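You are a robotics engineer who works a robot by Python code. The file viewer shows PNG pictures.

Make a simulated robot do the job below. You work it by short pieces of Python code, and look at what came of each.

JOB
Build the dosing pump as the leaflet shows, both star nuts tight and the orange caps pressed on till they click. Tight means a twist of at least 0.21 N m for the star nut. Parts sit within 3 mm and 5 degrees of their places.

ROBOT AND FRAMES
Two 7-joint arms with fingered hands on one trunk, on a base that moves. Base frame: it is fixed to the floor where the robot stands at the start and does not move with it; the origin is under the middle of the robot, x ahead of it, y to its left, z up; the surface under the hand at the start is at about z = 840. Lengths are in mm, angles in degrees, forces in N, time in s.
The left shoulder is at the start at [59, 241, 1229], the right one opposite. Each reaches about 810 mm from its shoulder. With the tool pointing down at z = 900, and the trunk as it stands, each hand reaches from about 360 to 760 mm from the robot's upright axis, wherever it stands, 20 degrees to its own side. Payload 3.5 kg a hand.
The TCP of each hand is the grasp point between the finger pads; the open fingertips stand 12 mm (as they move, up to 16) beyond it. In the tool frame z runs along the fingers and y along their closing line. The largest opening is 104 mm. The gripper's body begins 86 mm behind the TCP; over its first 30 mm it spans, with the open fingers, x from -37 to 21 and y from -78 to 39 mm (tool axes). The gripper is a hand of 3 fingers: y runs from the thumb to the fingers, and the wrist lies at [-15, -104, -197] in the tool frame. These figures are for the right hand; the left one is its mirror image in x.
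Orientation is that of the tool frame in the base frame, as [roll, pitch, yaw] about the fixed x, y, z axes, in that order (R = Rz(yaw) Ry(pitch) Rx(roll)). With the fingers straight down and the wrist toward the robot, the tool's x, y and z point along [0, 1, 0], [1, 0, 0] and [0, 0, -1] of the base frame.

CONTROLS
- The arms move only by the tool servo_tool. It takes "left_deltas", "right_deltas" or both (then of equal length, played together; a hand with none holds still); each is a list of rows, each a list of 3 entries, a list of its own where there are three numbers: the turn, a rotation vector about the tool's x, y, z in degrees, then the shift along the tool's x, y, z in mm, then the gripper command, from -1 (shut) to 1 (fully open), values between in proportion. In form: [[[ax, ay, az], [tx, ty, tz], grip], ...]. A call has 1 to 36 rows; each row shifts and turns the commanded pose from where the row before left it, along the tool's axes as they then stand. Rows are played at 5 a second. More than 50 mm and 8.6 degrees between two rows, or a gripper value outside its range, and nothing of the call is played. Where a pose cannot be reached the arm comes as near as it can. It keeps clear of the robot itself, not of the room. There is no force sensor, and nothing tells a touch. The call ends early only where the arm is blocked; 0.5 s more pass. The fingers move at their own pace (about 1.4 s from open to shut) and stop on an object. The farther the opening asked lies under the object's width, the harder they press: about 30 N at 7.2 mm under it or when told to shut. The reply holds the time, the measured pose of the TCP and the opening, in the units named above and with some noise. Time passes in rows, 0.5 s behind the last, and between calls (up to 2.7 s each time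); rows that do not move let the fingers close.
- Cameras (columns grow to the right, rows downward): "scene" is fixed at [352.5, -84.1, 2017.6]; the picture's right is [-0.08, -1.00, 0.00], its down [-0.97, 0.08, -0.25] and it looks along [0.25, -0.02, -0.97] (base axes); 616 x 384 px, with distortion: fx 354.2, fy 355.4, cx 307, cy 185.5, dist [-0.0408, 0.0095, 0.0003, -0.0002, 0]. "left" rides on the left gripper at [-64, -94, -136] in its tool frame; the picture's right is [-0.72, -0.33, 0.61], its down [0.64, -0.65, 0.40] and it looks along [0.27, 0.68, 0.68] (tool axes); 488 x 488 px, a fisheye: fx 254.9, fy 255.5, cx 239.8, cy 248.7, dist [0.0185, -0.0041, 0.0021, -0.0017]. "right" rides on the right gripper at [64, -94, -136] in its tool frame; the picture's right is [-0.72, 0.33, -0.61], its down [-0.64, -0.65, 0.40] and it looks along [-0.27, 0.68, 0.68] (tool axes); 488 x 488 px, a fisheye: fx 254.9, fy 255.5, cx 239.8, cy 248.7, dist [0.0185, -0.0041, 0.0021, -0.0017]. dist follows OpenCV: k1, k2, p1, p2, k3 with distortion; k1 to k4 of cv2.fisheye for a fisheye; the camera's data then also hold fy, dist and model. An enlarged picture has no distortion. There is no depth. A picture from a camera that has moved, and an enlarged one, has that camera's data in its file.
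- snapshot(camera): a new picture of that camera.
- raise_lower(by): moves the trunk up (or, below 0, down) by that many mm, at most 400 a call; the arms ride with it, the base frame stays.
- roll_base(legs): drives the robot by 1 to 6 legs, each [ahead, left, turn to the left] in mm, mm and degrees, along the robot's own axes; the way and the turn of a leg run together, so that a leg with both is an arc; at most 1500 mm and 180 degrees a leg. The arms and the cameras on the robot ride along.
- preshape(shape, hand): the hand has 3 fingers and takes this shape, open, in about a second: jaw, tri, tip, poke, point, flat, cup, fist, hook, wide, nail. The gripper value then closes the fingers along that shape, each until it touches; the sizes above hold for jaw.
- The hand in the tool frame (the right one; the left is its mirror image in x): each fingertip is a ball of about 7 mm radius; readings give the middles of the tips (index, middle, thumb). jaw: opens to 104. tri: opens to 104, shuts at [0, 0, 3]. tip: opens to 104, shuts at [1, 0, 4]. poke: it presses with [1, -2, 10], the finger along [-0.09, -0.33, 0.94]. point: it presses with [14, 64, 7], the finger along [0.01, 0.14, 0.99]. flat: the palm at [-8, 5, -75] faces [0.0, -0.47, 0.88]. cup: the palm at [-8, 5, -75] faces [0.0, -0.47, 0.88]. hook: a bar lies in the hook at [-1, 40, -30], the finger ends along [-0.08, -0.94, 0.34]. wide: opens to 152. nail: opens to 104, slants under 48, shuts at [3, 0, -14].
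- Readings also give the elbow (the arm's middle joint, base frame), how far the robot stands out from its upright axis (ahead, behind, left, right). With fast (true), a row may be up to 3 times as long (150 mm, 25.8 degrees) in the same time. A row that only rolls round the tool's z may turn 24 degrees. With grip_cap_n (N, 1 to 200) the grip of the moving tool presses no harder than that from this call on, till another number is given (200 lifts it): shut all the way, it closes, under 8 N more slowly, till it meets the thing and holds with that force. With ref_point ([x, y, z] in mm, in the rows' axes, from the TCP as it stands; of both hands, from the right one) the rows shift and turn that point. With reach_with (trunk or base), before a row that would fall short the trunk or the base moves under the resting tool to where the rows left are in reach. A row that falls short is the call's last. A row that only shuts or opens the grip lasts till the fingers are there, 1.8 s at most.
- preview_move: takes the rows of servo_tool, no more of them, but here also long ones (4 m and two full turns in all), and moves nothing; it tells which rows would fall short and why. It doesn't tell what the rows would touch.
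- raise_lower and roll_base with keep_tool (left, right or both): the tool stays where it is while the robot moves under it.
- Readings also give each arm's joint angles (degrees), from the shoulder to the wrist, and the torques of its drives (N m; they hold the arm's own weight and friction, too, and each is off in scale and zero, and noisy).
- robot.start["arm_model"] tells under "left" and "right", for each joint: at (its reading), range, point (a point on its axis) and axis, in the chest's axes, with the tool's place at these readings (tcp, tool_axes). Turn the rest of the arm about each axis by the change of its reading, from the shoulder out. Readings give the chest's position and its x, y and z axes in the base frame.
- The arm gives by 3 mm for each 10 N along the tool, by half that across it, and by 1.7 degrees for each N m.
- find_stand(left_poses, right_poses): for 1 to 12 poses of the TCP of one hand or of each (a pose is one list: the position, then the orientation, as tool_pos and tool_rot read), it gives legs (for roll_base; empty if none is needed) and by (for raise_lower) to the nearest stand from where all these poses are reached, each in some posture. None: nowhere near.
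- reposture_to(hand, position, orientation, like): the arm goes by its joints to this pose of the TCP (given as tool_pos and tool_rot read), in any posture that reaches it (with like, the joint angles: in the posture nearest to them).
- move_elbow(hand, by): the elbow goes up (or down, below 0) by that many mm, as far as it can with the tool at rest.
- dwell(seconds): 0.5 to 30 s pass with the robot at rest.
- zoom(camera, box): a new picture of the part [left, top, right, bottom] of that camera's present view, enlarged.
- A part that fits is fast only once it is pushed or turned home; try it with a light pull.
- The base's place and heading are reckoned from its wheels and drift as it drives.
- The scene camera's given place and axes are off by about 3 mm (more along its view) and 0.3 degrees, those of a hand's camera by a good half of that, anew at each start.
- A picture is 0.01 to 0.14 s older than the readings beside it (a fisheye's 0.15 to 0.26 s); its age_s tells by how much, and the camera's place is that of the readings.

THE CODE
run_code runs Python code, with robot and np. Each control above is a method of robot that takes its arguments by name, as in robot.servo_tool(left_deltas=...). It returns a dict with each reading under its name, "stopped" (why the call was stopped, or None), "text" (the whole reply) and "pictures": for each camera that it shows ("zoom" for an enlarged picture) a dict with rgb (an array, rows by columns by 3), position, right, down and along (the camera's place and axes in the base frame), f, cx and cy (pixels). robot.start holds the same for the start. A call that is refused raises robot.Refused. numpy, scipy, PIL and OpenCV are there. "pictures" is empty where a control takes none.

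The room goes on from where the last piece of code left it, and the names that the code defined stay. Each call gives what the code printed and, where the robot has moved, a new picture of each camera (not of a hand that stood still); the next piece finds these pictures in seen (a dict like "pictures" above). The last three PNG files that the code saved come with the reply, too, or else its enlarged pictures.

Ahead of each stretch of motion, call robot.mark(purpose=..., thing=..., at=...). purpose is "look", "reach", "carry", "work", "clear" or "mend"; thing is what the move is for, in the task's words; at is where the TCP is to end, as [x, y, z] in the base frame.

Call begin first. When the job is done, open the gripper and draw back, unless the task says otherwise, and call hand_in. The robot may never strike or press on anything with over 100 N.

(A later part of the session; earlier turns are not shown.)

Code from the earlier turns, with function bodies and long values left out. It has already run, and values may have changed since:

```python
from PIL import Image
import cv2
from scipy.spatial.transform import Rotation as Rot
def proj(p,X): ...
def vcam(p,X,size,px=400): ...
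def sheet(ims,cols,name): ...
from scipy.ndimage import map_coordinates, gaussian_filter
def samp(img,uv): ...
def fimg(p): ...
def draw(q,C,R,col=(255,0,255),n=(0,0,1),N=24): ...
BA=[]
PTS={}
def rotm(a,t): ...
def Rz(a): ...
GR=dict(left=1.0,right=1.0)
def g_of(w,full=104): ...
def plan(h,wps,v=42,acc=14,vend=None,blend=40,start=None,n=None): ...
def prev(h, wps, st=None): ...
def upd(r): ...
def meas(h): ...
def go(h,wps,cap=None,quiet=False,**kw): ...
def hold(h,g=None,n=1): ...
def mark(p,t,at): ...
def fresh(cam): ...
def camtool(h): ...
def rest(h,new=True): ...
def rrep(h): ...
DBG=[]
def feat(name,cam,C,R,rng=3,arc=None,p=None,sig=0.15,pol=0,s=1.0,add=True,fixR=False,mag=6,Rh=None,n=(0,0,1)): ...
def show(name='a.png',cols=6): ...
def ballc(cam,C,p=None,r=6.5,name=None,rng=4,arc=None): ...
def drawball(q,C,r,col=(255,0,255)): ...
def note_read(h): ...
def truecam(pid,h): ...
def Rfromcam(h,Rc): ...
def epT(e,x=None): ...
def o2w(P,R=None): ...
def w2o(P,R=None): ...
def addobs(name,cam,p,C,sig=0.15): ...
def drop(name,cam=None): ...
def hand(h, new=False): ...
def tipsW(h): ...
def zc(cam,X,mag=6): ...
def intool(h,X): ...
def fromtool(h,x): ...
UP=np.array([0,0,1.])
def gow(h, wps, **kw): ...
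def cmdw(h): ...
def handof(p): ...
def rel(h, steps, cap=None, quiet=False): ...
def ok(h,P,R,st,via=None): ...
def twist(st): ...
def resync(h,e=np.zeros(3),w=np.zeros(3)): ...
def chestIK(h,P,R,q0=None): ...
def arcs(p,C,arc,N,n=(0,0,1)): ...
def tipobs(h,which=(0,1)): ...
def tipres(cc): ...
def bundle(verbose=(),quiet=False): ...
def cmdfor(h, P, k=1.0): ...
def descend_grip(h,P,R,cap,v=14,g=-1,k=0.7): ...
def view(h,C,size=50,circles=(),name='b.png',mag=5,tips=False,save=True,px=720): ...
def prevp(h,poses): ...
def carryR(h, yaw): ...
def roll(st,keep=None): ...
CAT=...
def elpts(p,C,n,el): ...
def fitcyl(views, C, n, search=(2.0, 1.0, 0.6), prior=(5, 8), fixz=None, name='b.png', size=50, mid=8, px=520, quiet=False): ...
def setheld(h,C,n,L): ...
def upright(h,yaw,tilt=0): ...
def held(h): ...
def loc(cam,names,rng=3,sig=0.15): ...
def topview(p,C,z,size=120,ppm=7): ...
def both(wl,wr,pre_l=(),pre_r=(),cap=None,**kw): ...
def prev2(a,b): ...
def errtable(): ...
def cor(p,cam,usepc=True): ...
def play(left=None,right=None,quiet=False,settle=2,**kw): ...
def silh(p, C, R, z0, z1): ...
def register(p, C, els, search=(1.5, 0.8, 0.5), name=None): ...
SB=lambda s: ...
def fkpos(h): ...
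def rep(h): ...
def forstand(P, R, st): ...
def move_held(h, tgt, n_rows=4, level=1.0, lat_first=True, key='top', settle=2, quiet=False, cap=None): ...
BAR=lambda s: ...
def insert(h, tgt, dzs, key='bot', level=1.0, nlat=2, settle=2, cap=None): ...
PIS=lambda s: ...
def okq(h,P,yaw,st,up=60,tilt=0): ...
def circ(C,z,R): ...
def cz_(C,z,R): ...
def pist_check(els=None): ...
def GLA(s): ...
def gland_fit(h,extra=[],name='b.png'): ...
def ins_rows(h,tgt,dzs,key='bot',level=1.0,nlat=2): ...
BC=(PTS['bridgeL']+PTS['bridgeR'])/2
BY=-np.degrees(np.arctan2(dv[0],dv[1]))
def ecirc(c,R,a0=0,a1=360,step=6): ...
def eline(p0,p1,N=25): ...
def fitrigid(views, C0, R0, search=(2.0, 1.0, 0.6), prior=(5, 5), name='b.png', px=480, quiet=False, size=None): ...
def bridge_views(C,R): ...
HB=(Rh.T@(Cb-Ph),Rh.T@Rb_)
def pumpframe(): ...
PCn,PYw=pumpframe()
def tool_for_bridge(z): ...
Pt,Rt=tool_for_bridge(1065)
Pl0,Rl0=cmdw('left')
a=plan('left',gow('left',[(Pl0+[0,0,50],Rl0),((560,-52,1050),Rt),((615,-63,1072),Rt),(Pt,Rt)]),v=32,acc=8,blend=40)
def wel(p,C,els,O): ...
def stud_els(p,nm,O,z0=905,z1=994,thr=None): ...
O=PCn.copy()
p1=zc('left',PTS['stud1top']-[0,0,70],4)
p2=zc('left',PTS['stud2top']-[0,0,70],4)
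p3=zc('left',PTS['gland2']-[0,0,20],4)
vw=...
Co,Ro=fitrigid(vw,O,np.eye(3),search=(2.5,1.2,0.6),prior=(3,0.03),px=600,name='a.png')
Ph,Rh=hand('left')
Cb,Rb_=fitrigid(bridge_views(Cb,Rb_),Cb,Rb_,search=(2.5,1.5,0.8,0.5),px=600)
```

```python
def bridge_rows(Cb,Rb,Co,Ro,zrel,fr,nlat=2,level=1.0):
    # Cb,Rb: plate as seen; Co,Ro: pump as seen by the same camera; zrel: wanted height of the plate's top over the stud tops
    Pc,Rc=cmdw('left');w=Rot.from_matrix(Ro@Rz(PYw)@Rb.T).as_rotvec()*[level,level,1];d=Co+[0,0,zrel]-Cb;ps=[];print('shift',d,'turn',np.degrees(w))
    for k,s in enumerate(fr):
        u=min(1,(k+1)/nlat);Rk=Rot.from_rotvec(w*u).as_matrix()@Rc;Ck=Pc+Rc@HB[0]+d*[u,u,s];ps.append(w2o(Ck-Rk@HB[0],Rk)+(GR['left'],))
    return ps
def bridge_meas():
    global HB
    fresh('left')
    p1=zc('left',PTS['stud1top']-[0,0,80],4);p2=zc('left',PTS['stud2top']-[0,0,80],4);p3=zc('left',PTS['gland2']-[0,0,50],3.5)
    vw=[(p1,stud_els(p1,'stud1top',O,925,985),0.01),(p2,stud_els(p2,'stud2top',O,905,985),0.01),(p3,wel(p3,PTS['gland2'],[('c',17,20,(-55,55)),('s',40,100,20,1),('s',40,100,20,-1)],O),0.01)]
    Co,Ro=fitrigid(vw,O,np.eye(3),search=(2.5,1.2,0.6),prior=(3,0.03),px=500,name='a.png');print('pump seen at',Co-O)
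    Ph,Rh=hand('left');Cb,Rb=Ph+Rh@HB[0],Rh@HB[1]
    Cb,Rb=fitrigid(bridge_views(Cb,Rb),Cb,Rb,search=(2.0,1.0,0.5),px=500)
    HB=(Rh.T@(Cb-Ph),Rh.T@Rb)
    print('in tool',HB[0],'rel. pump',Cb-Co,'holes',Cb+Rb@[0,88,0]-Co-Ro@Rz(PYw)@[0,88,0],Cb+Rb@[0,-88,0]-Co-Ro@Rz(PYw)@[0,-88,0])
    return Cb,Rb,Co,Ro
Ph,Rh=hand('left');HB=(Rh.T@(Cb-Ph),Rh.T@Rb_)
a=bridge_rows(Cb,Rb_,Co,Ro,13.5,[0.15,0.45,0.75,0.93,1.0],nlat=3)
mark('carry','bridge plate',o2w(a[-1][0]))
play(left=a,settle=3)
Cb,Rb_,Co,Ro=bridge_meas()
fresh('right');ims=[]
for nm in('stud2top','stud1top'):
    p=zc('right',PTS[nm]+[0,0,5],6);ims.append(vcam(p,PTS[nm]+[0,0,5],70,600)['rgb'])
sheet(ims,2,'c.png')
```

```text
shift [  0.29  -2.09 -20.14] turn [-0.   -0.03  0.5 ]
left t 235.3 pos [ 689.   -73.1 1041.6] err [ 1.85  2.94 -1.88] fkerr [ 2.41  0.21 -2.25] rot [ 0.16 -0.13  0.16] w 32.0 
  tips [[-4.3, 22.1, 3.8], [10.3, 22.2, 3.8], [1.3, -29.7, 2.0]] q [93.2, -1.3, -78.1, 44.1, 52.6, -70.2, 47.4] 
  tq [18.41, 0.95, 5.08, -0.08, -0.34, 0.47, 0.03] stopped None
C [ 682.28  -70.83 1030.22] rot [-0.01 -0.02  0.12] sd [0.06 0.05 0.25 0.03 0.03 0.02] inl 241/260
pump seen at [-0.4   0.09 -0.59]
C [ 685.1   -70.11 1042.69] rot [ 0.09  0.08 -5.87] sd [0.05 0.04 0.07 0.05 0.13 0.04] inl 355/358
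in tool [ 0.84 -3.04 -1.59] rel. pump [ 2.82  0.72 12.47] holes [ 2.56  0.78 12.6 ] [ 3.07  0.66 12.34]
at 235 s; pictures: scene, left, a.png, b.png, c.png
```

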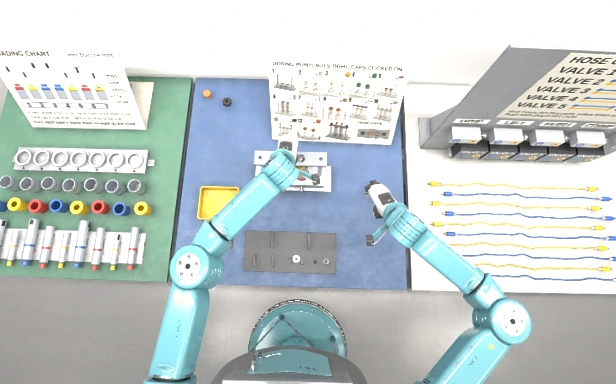

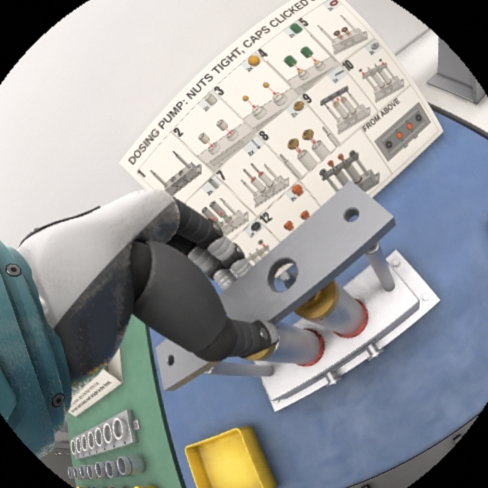

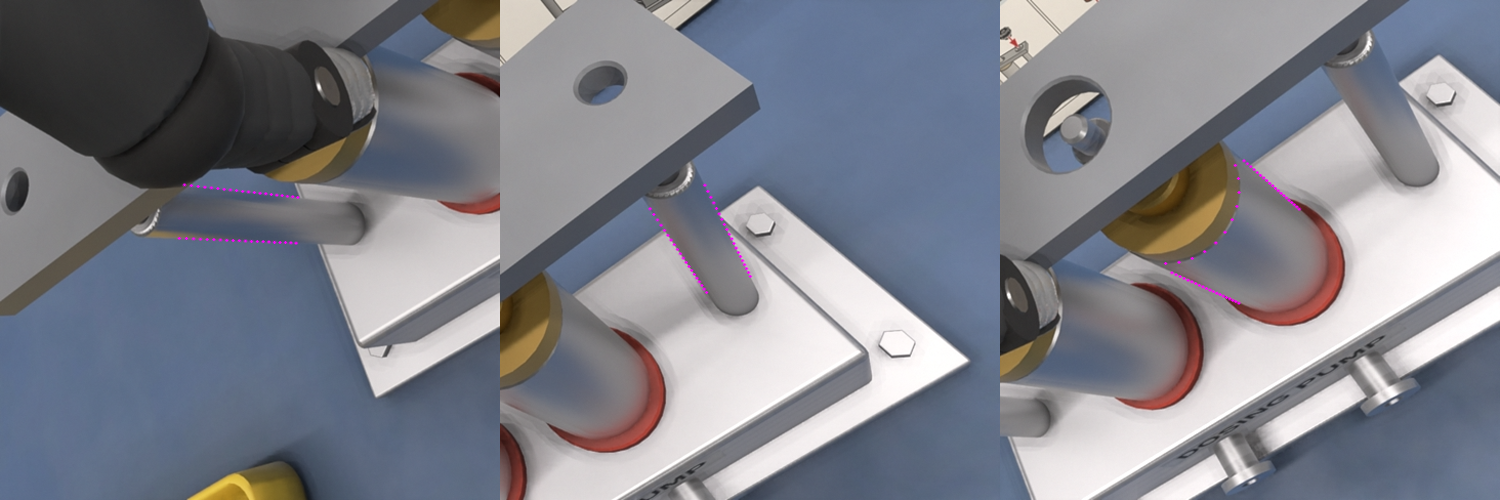

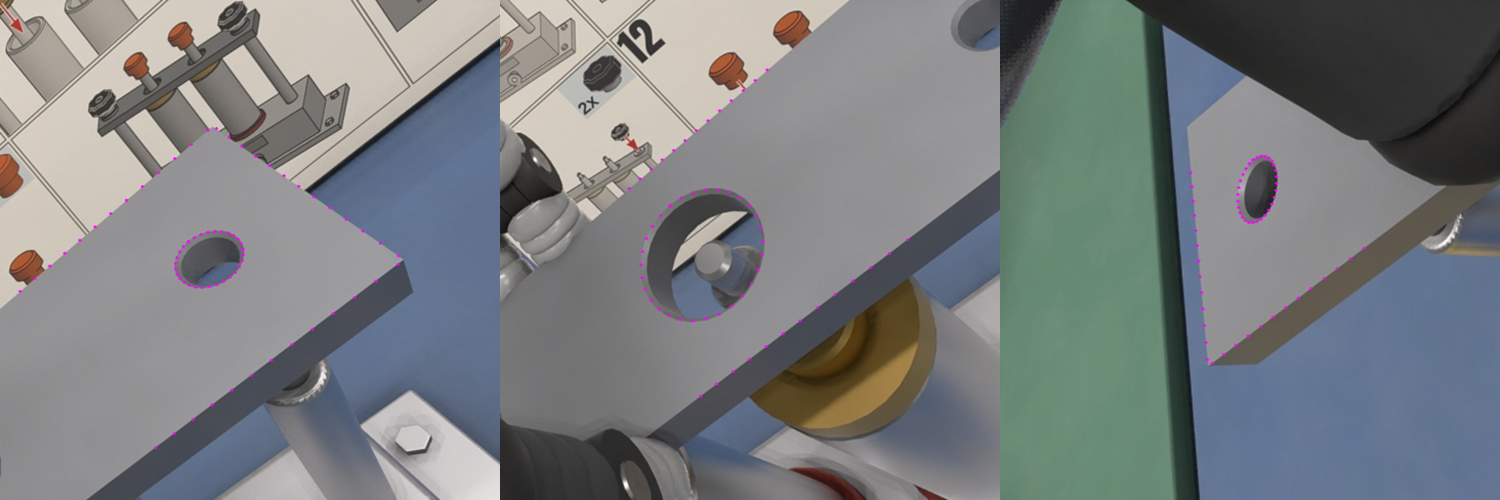

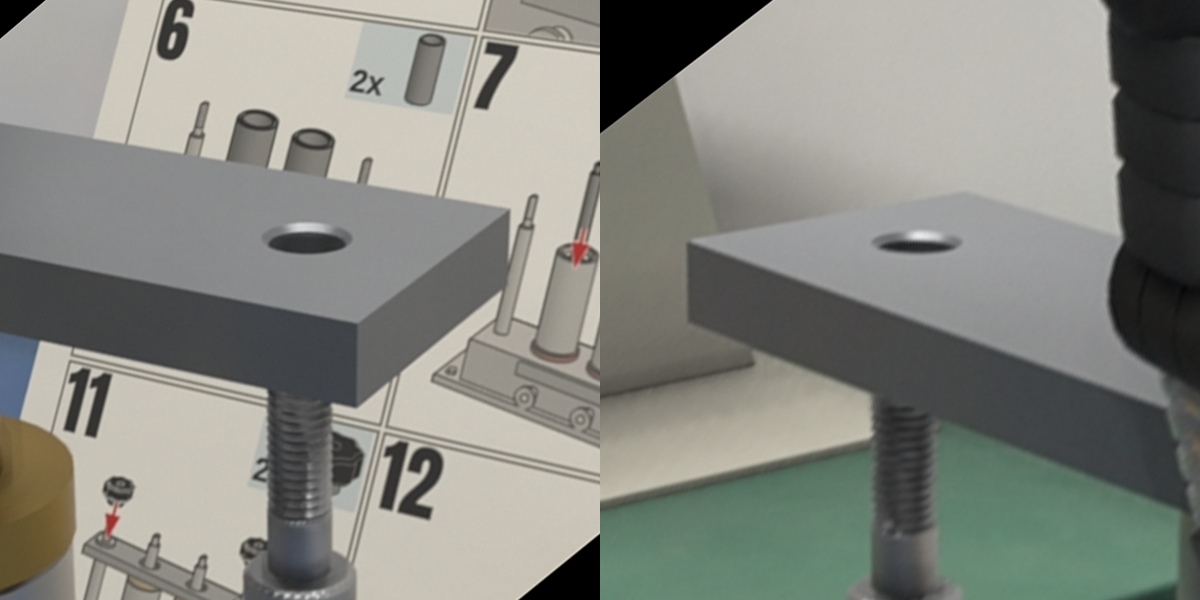

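```python
a=bridge_rows(Cb,Rb_,Co,Ro,11.6,[0.5,1.0],nlat=2,level=0.5)
play(left=a,settle=2)
Cb,Rb_,Co,Ro=bridge_meas()
fresh('right');ims=[]
for nm in('stud2top','stud1top'):
    p=zc('right',PTS[nm]+[0,0,5],6);ims.append(vcam(p,PTS[nm]+[0,0,5],70,600)['rgb'])
sheet(ims,2,'c.png')
```

```text
shift [-2.82 -0.72 -0.87] turn [-0.05 -0.05 -0.17]
left t 236.2 pos [ 685.5  -76.6 1039.7] err [ 1.17  0.16 -2.91] fkerr [ 1.81  1.   -2.29] rot [ 0.32  0.   -0.17] w 32.0 
  tips [[-4.3, 22.1, 3.8], [10.3, 22.2, 3.8], [1.3, -29.7, 2.0]] q [92.9, -0.5, -78.2, 46.2, 52.3, -70.6, 48.0] 
  tq [17.92, 0.98, 5.22, -0.31, -0.27, 0.48, -0.01] stopped None
C [ 683.    -72.24 1029.27] rot [-0.02 -0.01  0.05] sd [0.06 0.05 0.23 0.03 0.03 0.02] inl 237/261
pump seen at [ 0.33 -1.32 -1.54]
C [ 681.96  -72.82 1041.04] rot [ 0.14  0.07 -6.59] sd [0.05 0.04 0.07 0.05 0.13 0.04] inl 354/358
in tool [ 0.86 -3.   -1.52] rel. pump [-1.04 -0.58 11.77] holes [-0.3  -0.62 12.  ] [-1.79 -0.53 11.54]
at 236 s; pictures: scene, left, a.png, b.png, c.png
```

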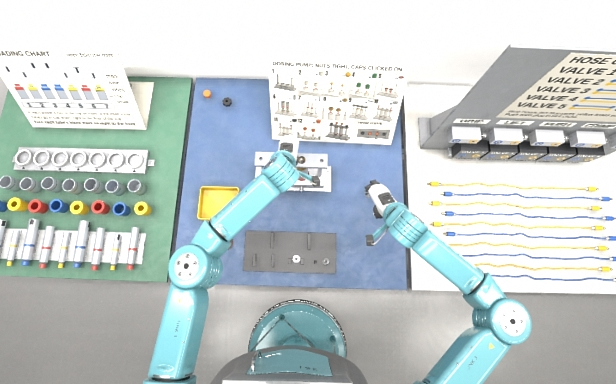

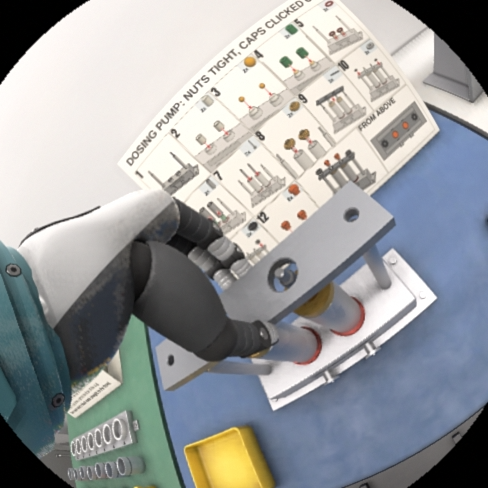

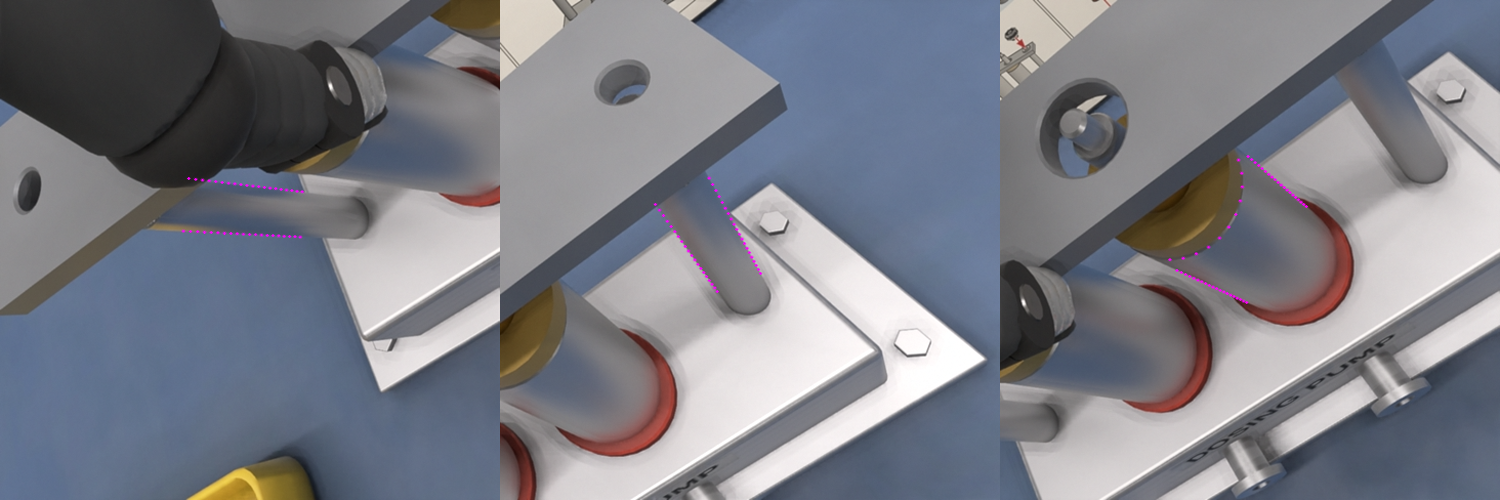

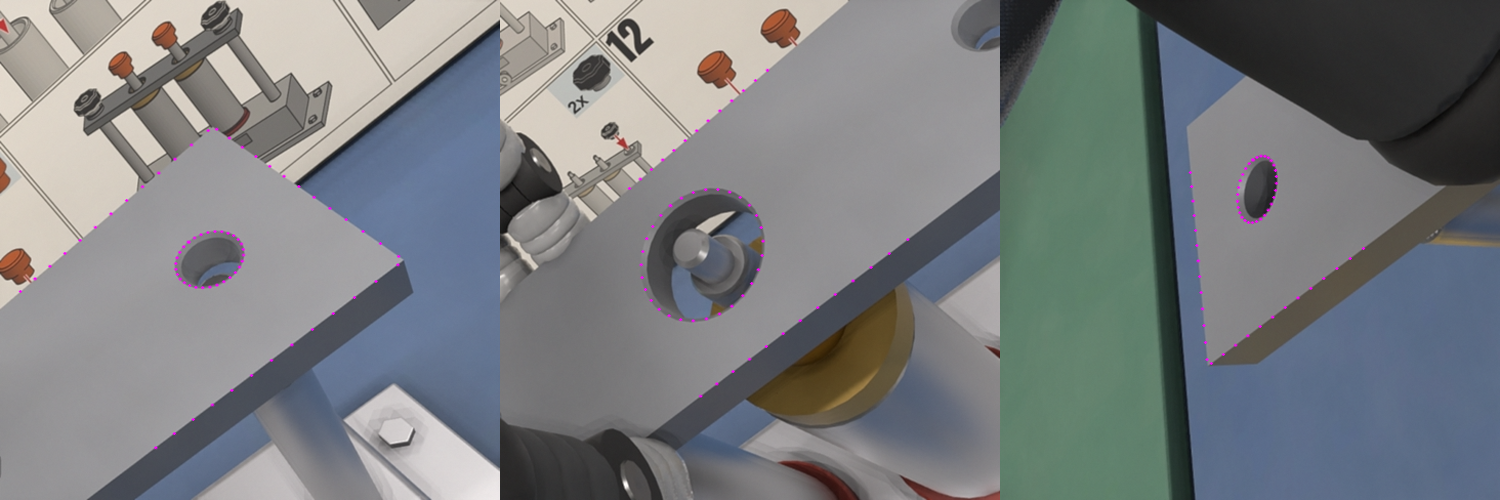

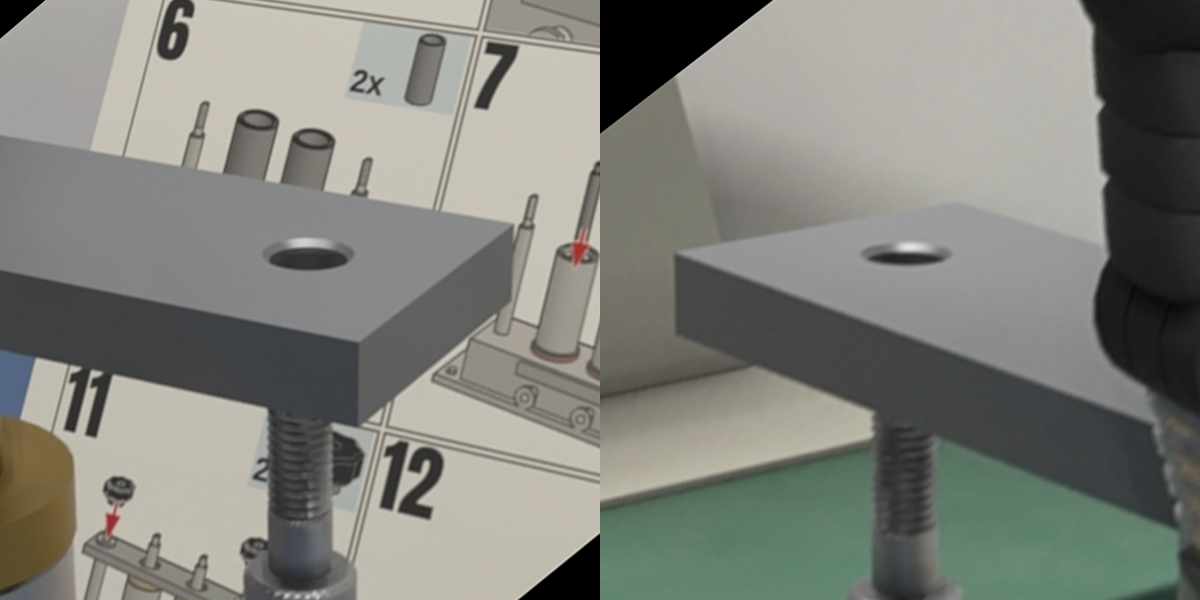

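```python
fresh('scene');DBG.clear()
zt=PCn[2]+11.7
for nm,sg in(('stud1top',1),('stud2top',-1)):
    C=np.array([*PTS[nm][:2],zt]);f=feat('hole','scene',C,5.25,2.5,add=False);print('  off',f['C']-C)
    p=f['p'];q=vcam(p,C,30,240);DBG.append(q['rgb'])
for nm in('nutB','wash1'):
    f=feat(nm,'scene',PTS[nm],CAT[nm][0],2.5,add=False);print('  off',f['C']-PTS[nm])
print([(b['name'],b['cam']) for b in BA if b['name'][:4]=='stud' and b['cam']=='scene'])
show()
p=zc('left',PTS['stud2top']+[0,0,8],6);q=vcam(p,PTS['stud2top']+(Co-O)+[0,0,8],24,600);draw(q,PTS['stud2top']+(Co-O),3.0);draw(q,PTS['stud2top']+(Co-O)-[0,0,1],4.0);Image.fromarray(q['rgb']).save('b.png')
```

```text
hole      scene [ 691.49   15.68 1042.51] R 5.21 rms 0.10 n 72/72
  off [-0.61 -0.83  0.  ]
hole      scene [ 671.65 -159.18 1042.51] R 5.29 rms 0.10 n 72/72
  off [-1.6  -0.83  0.  ]
nutB      scene [ 617.03 -327.62  861.62] R 4.47 rms 0.22 n 55/72
  off [-3.17  1.52  0.  ]
wash1     scene [409.51 -62.74 849.48] R 11.15 rms 0.14 n 72/72
  off [-0.08  0.15  0.  ]
[('stud1top', 'scene'), ('stud2top', 'scene')]
at 236 s; pictures: a.png, b.png
```

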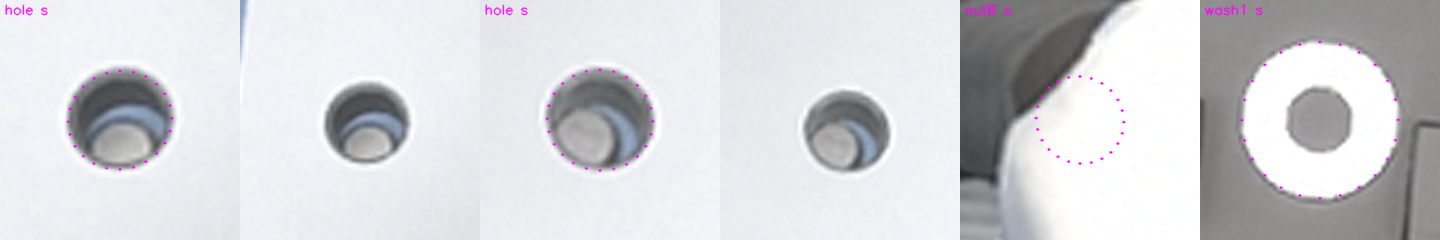

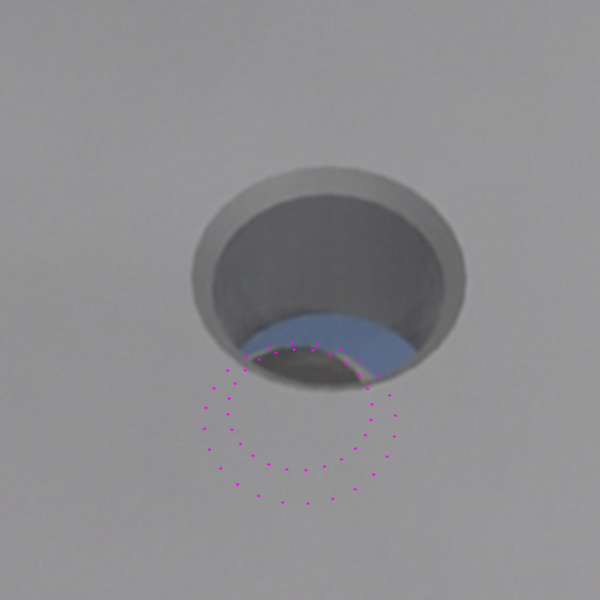

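```python
Pc,Rc=cmdw('left');ps=[]
for u,dz in zip([0.7,1,1,1,1],[0.4,1.5,3.5,6,9]):
    Rk=Rz(0.3*u)@Rc;Ck=Pc+Rc@HB[0]+[0.9*u,0.8*u,-dz];ps.append(w2o(Ck-Rk@HB[0],Rk)+(GR['left'],))
play(left=ps,settle=2)
Cb,Rb_,Co,Ro=bridge_meas()
fresh('right');ims=[]
for nm in('stud2top','stud1top'):
    p=zc('right',PTS[nm]+[0,0,5],6);ims.append(vcam(p,PTS[nm]+[0,0,5],70,600)['rgb'])
sheet(ims,2,'c.png')
```

```text
left t 237.8 pos [ 685.   -74.  1032.3] err [-0.24  1.94 -1.31] fkerr [ 0.81  1.14 -2.23] rot [ 0.32  0.   -0.17] w 31.7 
  tips [[-4.3, 22.1, 3.8], [10.3, 22.2, 3.8], [-0.5, -29.2, 3.4]] q [92.0, -0.3, -78.5, 46.5, 51.6, -70.1, 48.8] 
  tq [17.02, 1.17, 5.18, -0.48, -0.23, 0.31, 0.03] stopped None
C [ 682.91  -70.76 1030.73] rot [-0.01 -0.01  0.11] sd [0.06 0.05 0.24 0.03 0.03 0.02] inl 233/260
pump seen at [ 0.23  0.16 -0.08]
C [ 681.68  -71.21 1032.24] rot [ 0.75 -5.64 -5.89] sd [0.06 0.05 0.09 0.06 0.2  0.04] inl 204/319
in tool [ 0.5  -2.79 -0.36] rel. pump [-1.23 -0.44  1.51] holes [-1.55 -0.39  3.11] [-0.91 -0.49 -0.08]
at 238 s; pictures: scene, left, a.png, b.png, c.png
```

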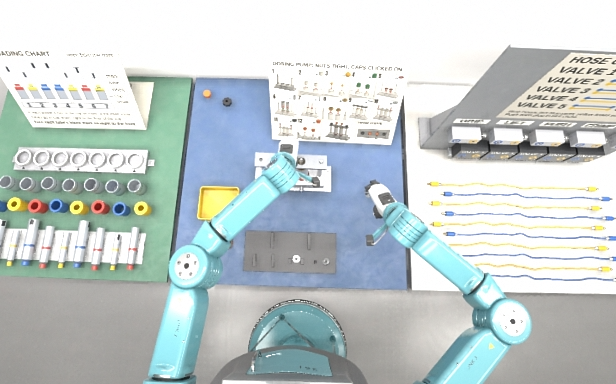

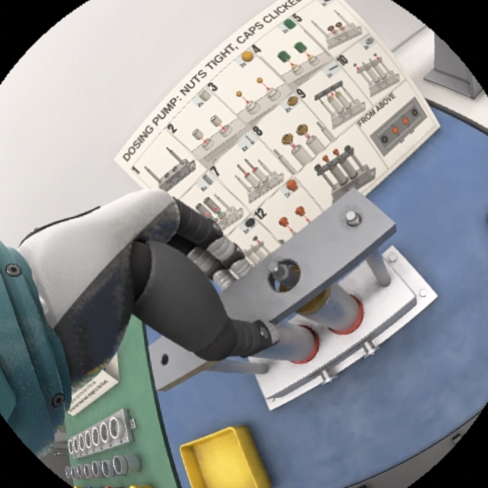

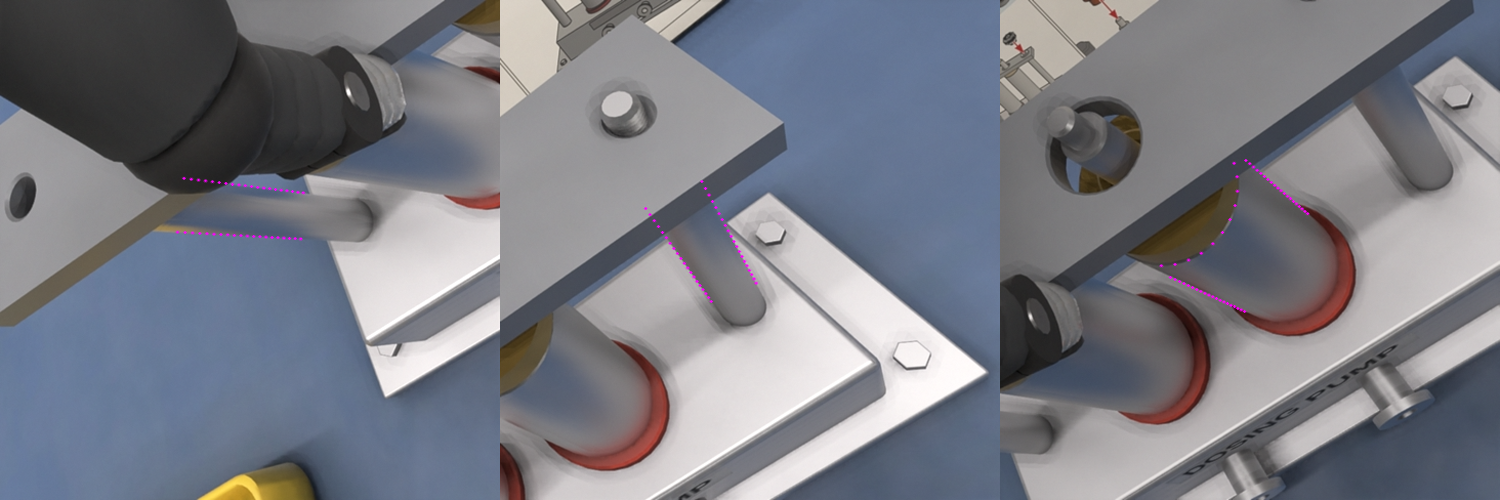

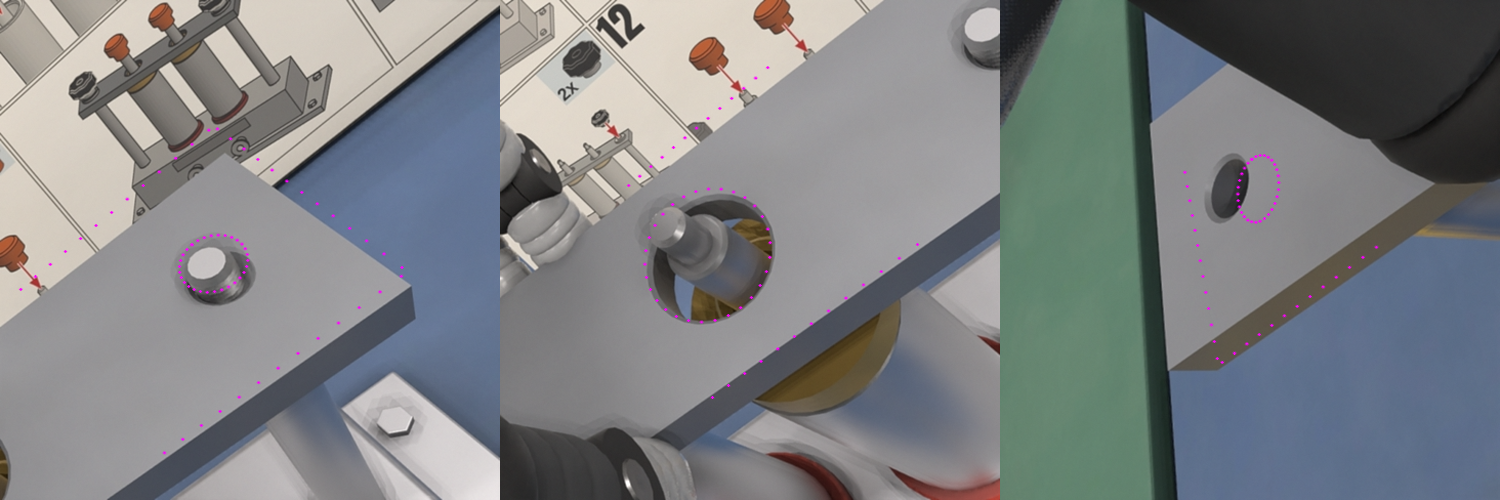

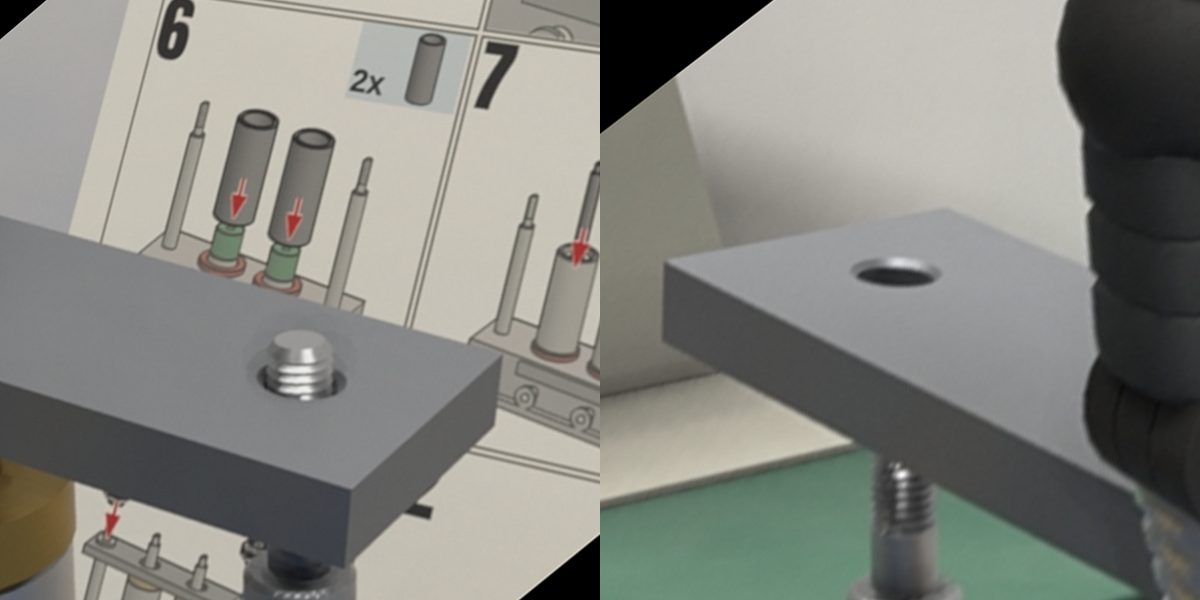

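```python
Ci=Co+[-1.0,-0.3,2.7];Ri=Rz(PYw+0.3)@rotm(np.array([1.,0,0]),np.radians(4.6))
Cb,Rb_=fitrigid(bridge_views(Ci,Ri),Ci,Ri,search=(3,2.0,1.0,0.5),px=500)
def holes(Cb,Rb,Co,Ro):
    for s in(1,-1):print('hole',s,'top',Cb+Rb@[0,88*s,0]-Co-Ro@Rz(PYw)@[0,88*s,0],'bottom',Cb+Rb@[0,88*s,-10]-Co-Ro@Rz(PYw)@[0,88*s,0])
holes(Cb,Rb_,Co,Ro);print(np.degrees(Rot.from_matrix(Rz(-PYw)@Rb_).as_rotvec()))
fresh('scene');DBG.clear()
for nm,dz in(('stud1top',9.8),('stud2top',-4.5)):
    C=PTS[nm]+[0,0,dz];f=feat('hole','scene',C,5.25,2.5,add=False);print('  off',f['C']-C)
    q=vcam(f['p'],C,24,240);draw(q,PTS[nm],3.0);DBG.append(q['rgb'])
show()
```

```text
C [ 681.1   -71.18 1033.59] rot [ 4.68 -0.43 -5.79] sd [0.05 0.04 0.07 0.05 0.13 0.03] inl 332/354
hole 1 top [-2.24 -0.67 10.08] bottom [-2.13  0.14  0.12]
hole -1 top [-1.37 -0.17 -4.36] bottom [ -1.26   0.65 -14.33]
[ 4.7  -0.18  0.36]
hole      scene [ 690.02   15.92 1040.69] R 5.18 rms 0.09 n 72/72
  off [-2.07 -0.59  0.  ]
hole      scene [ 672.37 -158.8  1026.23] R 5.18 rms 0.14 n 66/72
  off [-0.88 -0.45  0.  ]
at 238 s; pictures: b.png, a.png
```

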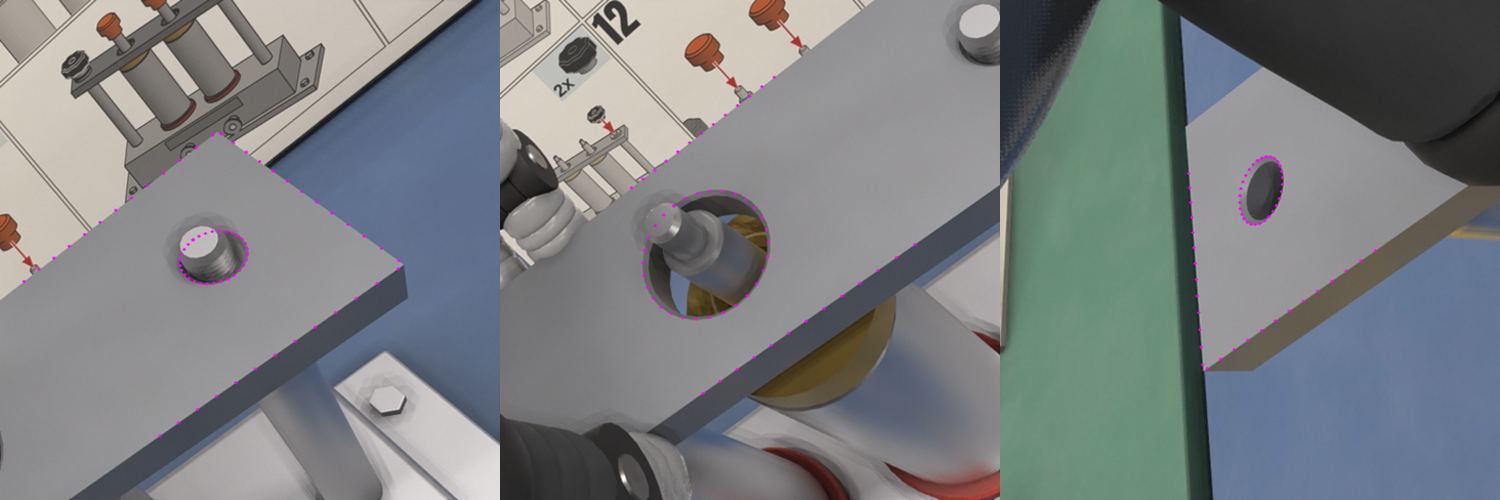

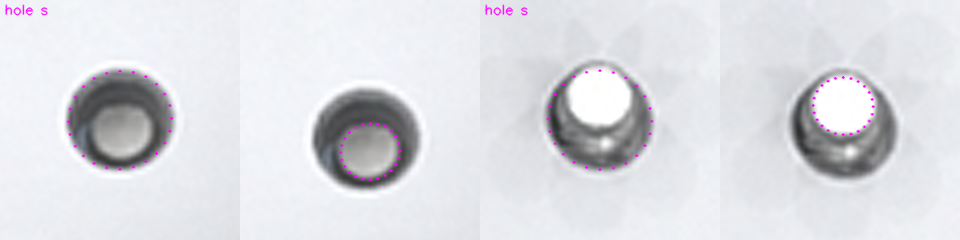

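```python
Ph,Rh=hand('left');HB=(Rh.T@(Cb-Ph),Rh.T@Rb_)
Pc,Rc=cmdw('left');ps=[]
for u in [0.5,1]:
    Rk=Rz(-0.35*u)@Rc;Ck=Pc+Rc@HB[0]+np.array([1.7,0,0.4])*u;ps.append(w2o(Ck-Rk@HB[0],Rk)+(GR['left'],))
mark('mend','bridge plate',o2w(ps[-1][0]))
play(left=ps,settle=2)
Cb,Rb_,Co,Ro=bridge_meas();holes(Cb,Rb_,Co,Ro)
def scene_holes():
    fresh('scene');DBG.clear()
    for nm,s in(('stud1top',1),('stud2top',-1)):
        C=PTS[nm]+[0,0,(Cb+Rb_@[0,88*s,0]-Co)[2]];f=feat('hole','scene',C,5.25,2.5,add=False);print('  off',f['C']-C)
        q=vcam(f['p'],C,24,240);draw(q,PTS[nm],3.0);DBG.append(q['rgb'])
    sheet(DBG,4,'c.png')
scene_holes()
```

```text
left t 238.6 pos [ 687.4  -74.7 1031.5] err [ 0.47  1.27 -2.51] fkerr [ 1.11  1.9  -2.29] rot [0.32 0.   0.18] w 31.7 
  tips [[-4.3, 22.1, 3.8], [10.3, 22.2, 3.8], [-0.5, -29.2, 3.4]] q [92.1, -0.7, -78.4, 45.4, 51.7, -69.8, 48.2] 
  tq [18.32, 1.51, 5.08, 0.02, -0.48, 0.54, 0.14] stopped None
C [ 683.2   -71.5  1029.56] rot [-0.02 -0.01  0.07] sd [0.06 0.05 0.24 0.03 0.03 0.02] inl 237/259
pump seen at [ 0.53 -0.58 -1.25]
C [ 682.23  -71.3  1033.97] rot [ 3.67 -0.27 -5.5 ] sd [0.05 0.04 0.07 0.05 0.13 0.04] inl 325/349
in tool [ 0.47 -4.31 -2.93] rel. pump [-0.97  0.2   4.41] holes [-1.89  0.12 10.11] [-0.05  0.29 -1.28]
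hole 1 top [-1.89  0.12 10.11] bottom [-1.81  0.75  0.13]
hole -1 top [-0.05  0.29 -1.28] bottom [  0.03   0.92 -11.26]
hole      scene [ 690.52   16.22 1040.97] R 5.22 rms 0.11 n 72/72
  off [-1.58 -0.28  0.  ]
hole      scene [ 673.61 -158.39 1029.48] R 5.25 rms 0.09 n 72/72
  off [ 0.36 -0.04  0.  ]
at 239 s; pictures: scene, a.png, b.png, c.png
```

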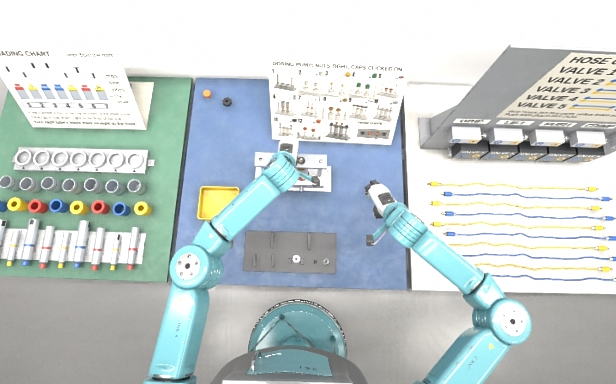

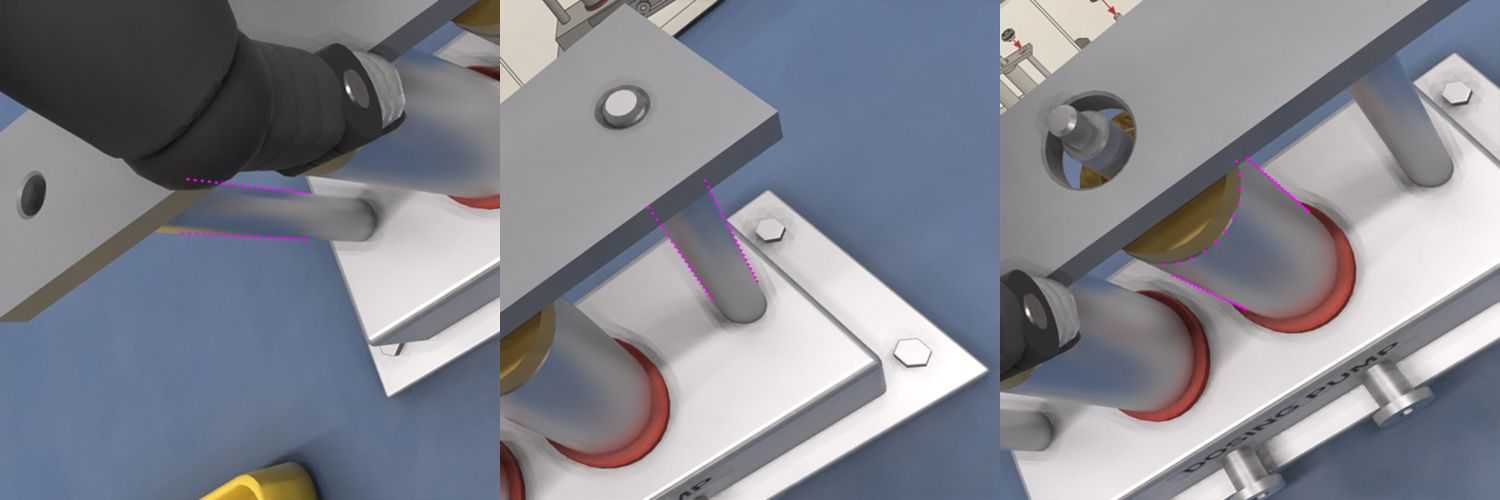

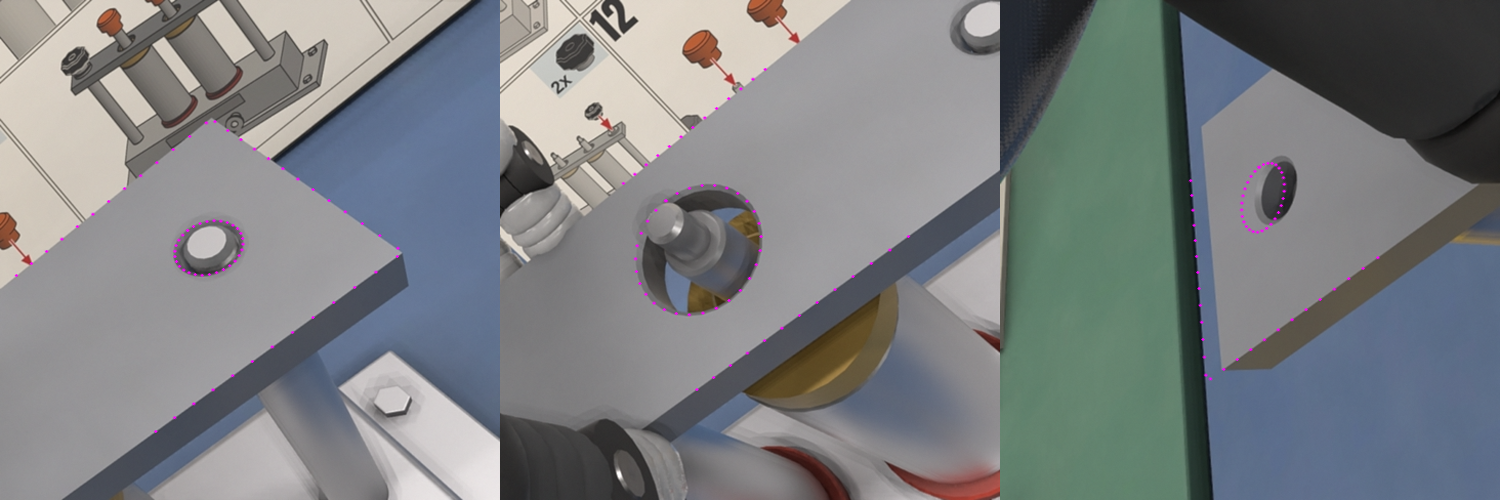

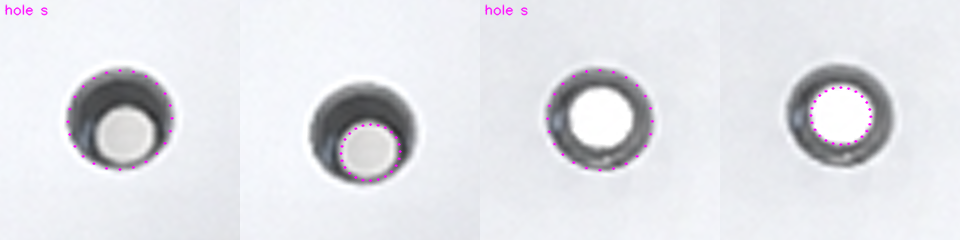

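```python
Ci=Co+[-0.5,0,3.3];Ri=Rz(PYw+0.3)@rotm(np.array([1.,0,0]),np.radians(2.9))
Cb,Rb_=fitrigid(bridge_views(Ci,Ri),Ci,Ri,search=(2.0,1.0,0.5),px=500)
holes(Cb,Rb_,Co,Ro);print(np.degrees(Rot.from_matrix(Rz(-PYw)@Rb_).as_rotvec()))
scene_holes()
fresh('right');ims=[]
for nm in('stud2top','stud1top'):
    p=zc('right',PTS[nm]+[0,0,5],6);ims.append(vcam(p,PTS[nm]+[0,0,5],70,600)['rgb'])
sheet(ims,2,'a.png')
```

```text
C [ 683.03  -71.18 1032.62] rot [ 2.66 -0.42 -6.05] sd [0.05 0.04 0.07 0.05 0.13 0.04] inl 346/357
hole 1 top [-0.23  0.24  7.2 ] bottom [-0.14  0.69 -2.79]
hole -1 top [-0.1   0.41 -1.08] bottom [ -0.     0.87 -11.07]
[ 2.68 -0.28  0.1 ]
hole      scene [ 691.53   16.53 1038.06] R 5.24 rms 0.11 n 72/72
  off [-0.57  0.03  0.  ]
hole      scene [ 673.64 -158.35 1029.68] R 5.24 rms 0.11 n 72/72
  off [ 0.4 -0.   0. ]
at 239 s; pictures: b.png, c.png, a.png
```

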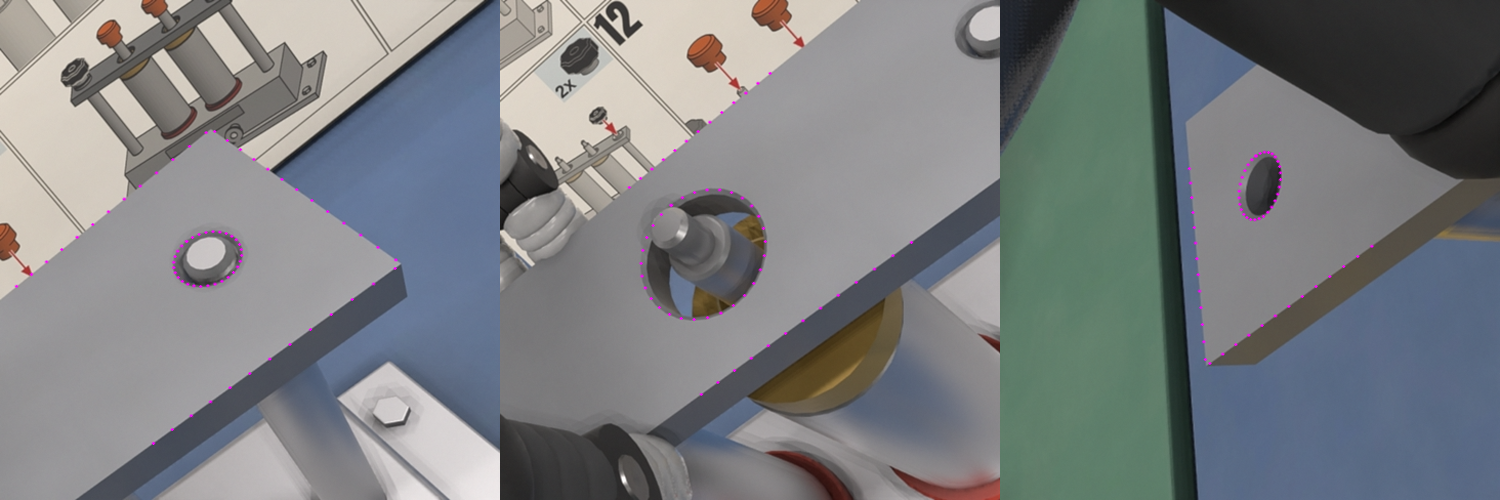

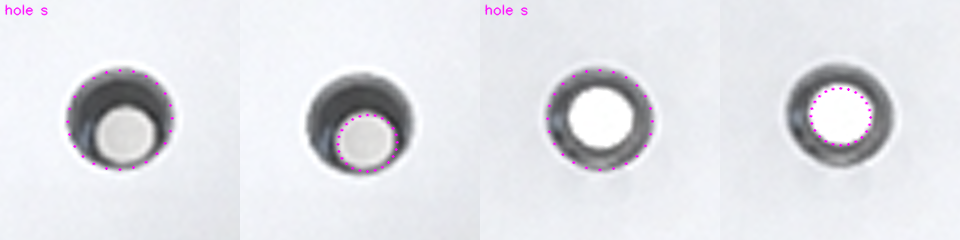

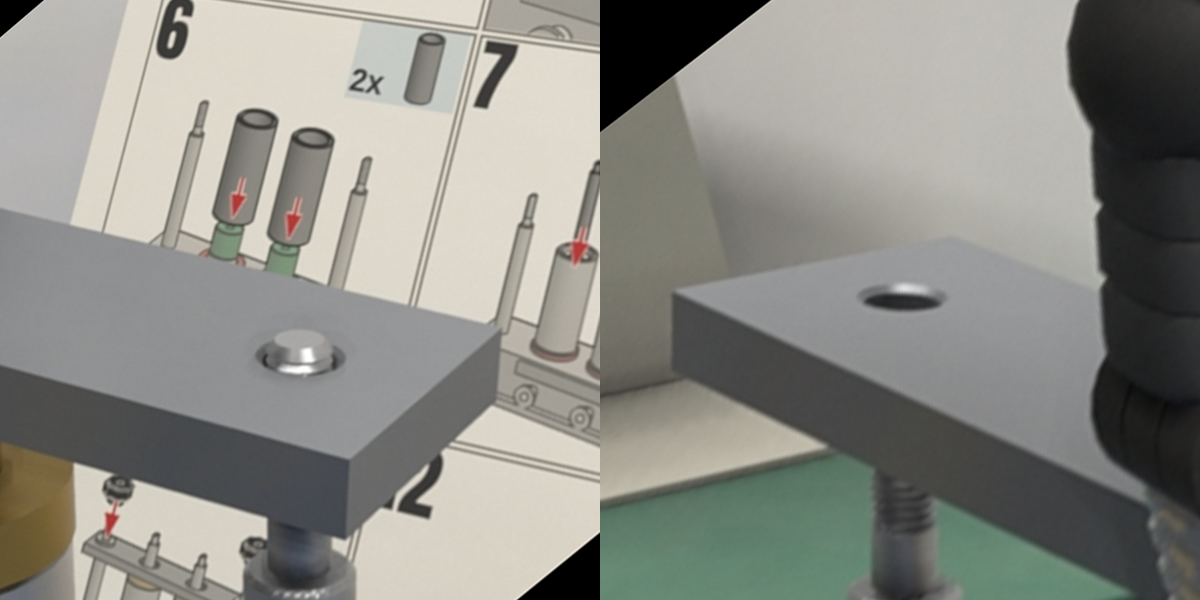

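```python
Ph,Rh=hand('left');HB=(Rh.T@(Cb-Ph),Rh.T@Rb_)
a=bridge_rows(Cb,Rb_,Co+[0.2,0.2,0],Ro,-19.0,[0.06,0.16,0.3,0.46,0.62,0.77,0.9,1.0],nlat=4)
mark('carry','bridge plate',o2w(a[-1][0]))
play(left=a,settle=3)
fresh('right');ims=[]
for nm in('stud2top','gland2','stud1top'):
    C=np.array([*PTS[nm][:2],1008.]);p=zc('right',C,6);ims.append(vcam(p,C,80,600)['rgb'])
sheet(ims,3,'c.png')
DBG.clear();fresh('left');loc('left',['stud2top','stud1top'],rng=2.5)
f=feat('rod2','left',PTS['rod2'],2.75,2.5,add=False);bundle(['stud2top'],True)
Ph,Rh=hand('left');Cb,Rb_=Ph+Rh@HB[0],Rh@HB[1];print(Cb)
Cb,Rb_=fitrigid(bridge_views(Cb,Rb_),Cb,Rb_,search=(3,2.0,1.0,0.5),px=500);holes(Cb,Rb_,PCn,np.eye(3));show()
```

```text
shift [  0.37  -0.12 -22.06] turn [-2.65  0.56 -0.03]
left t 240.9 pos [ 687.9  -74.4 1011.9] err [ 0.62  1.75 -0.07] fkerr [ 1.09  2.01 -0.37] rot [0.35 0.25 0.09] w 31.6 
  tips [[-4.3, 22.1, 3.8], [10.3, 22.2, 3.8], [0.8, -29.3, 3.6]] q [90.2, 1.0, -79.8, 46.8, 53.2, -66.3, 49.8] 
  tq [18.1, 0.92, 5.52, 0.13, -0.23, 0.5, 0.02] stopped None
stud2top  left  [ 673.93 -158.74 1030.73] R 2.99 rms 0.04 n 72/72
stud1top  left  [ 692.55   16.33 1030.89] R 2.98 rms 0.05 n 72/72
rod2      left  [ 681.71 -101.17 1041.83] R 2.77 rms 0.08 n 57/68
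epoch [-1.25  1.74 -0.33 -0.04 -0.    0.25]
stud2top [ 673.27 -158.36 1030.73] [0.71 0.59 0.81] [0.12 0.19 0.12 0.22 0.1  0.1 ]
last pose corr [ 0.06  0.46 -0.1  -0.   -0.    0.01]
[ 682.77  -70.92 1012.54]
C [ 682.9   -70.87 1012.22] rot [-0.91 -0.18 -6.5 ] sd [0.05 0.04 0.07 0.05 0.14 0.04] inl 314/352
hole 1 top [  0.77  -0.   -19.95] bottom [  0.79  -0.16 -29.95]
hole -1 top [ -0.31   0.1  -17.23] bottom [ -0.29  -0.06 -27.23]
at 241 s; pictures: scene, left, c.png, b.png, a.png
```

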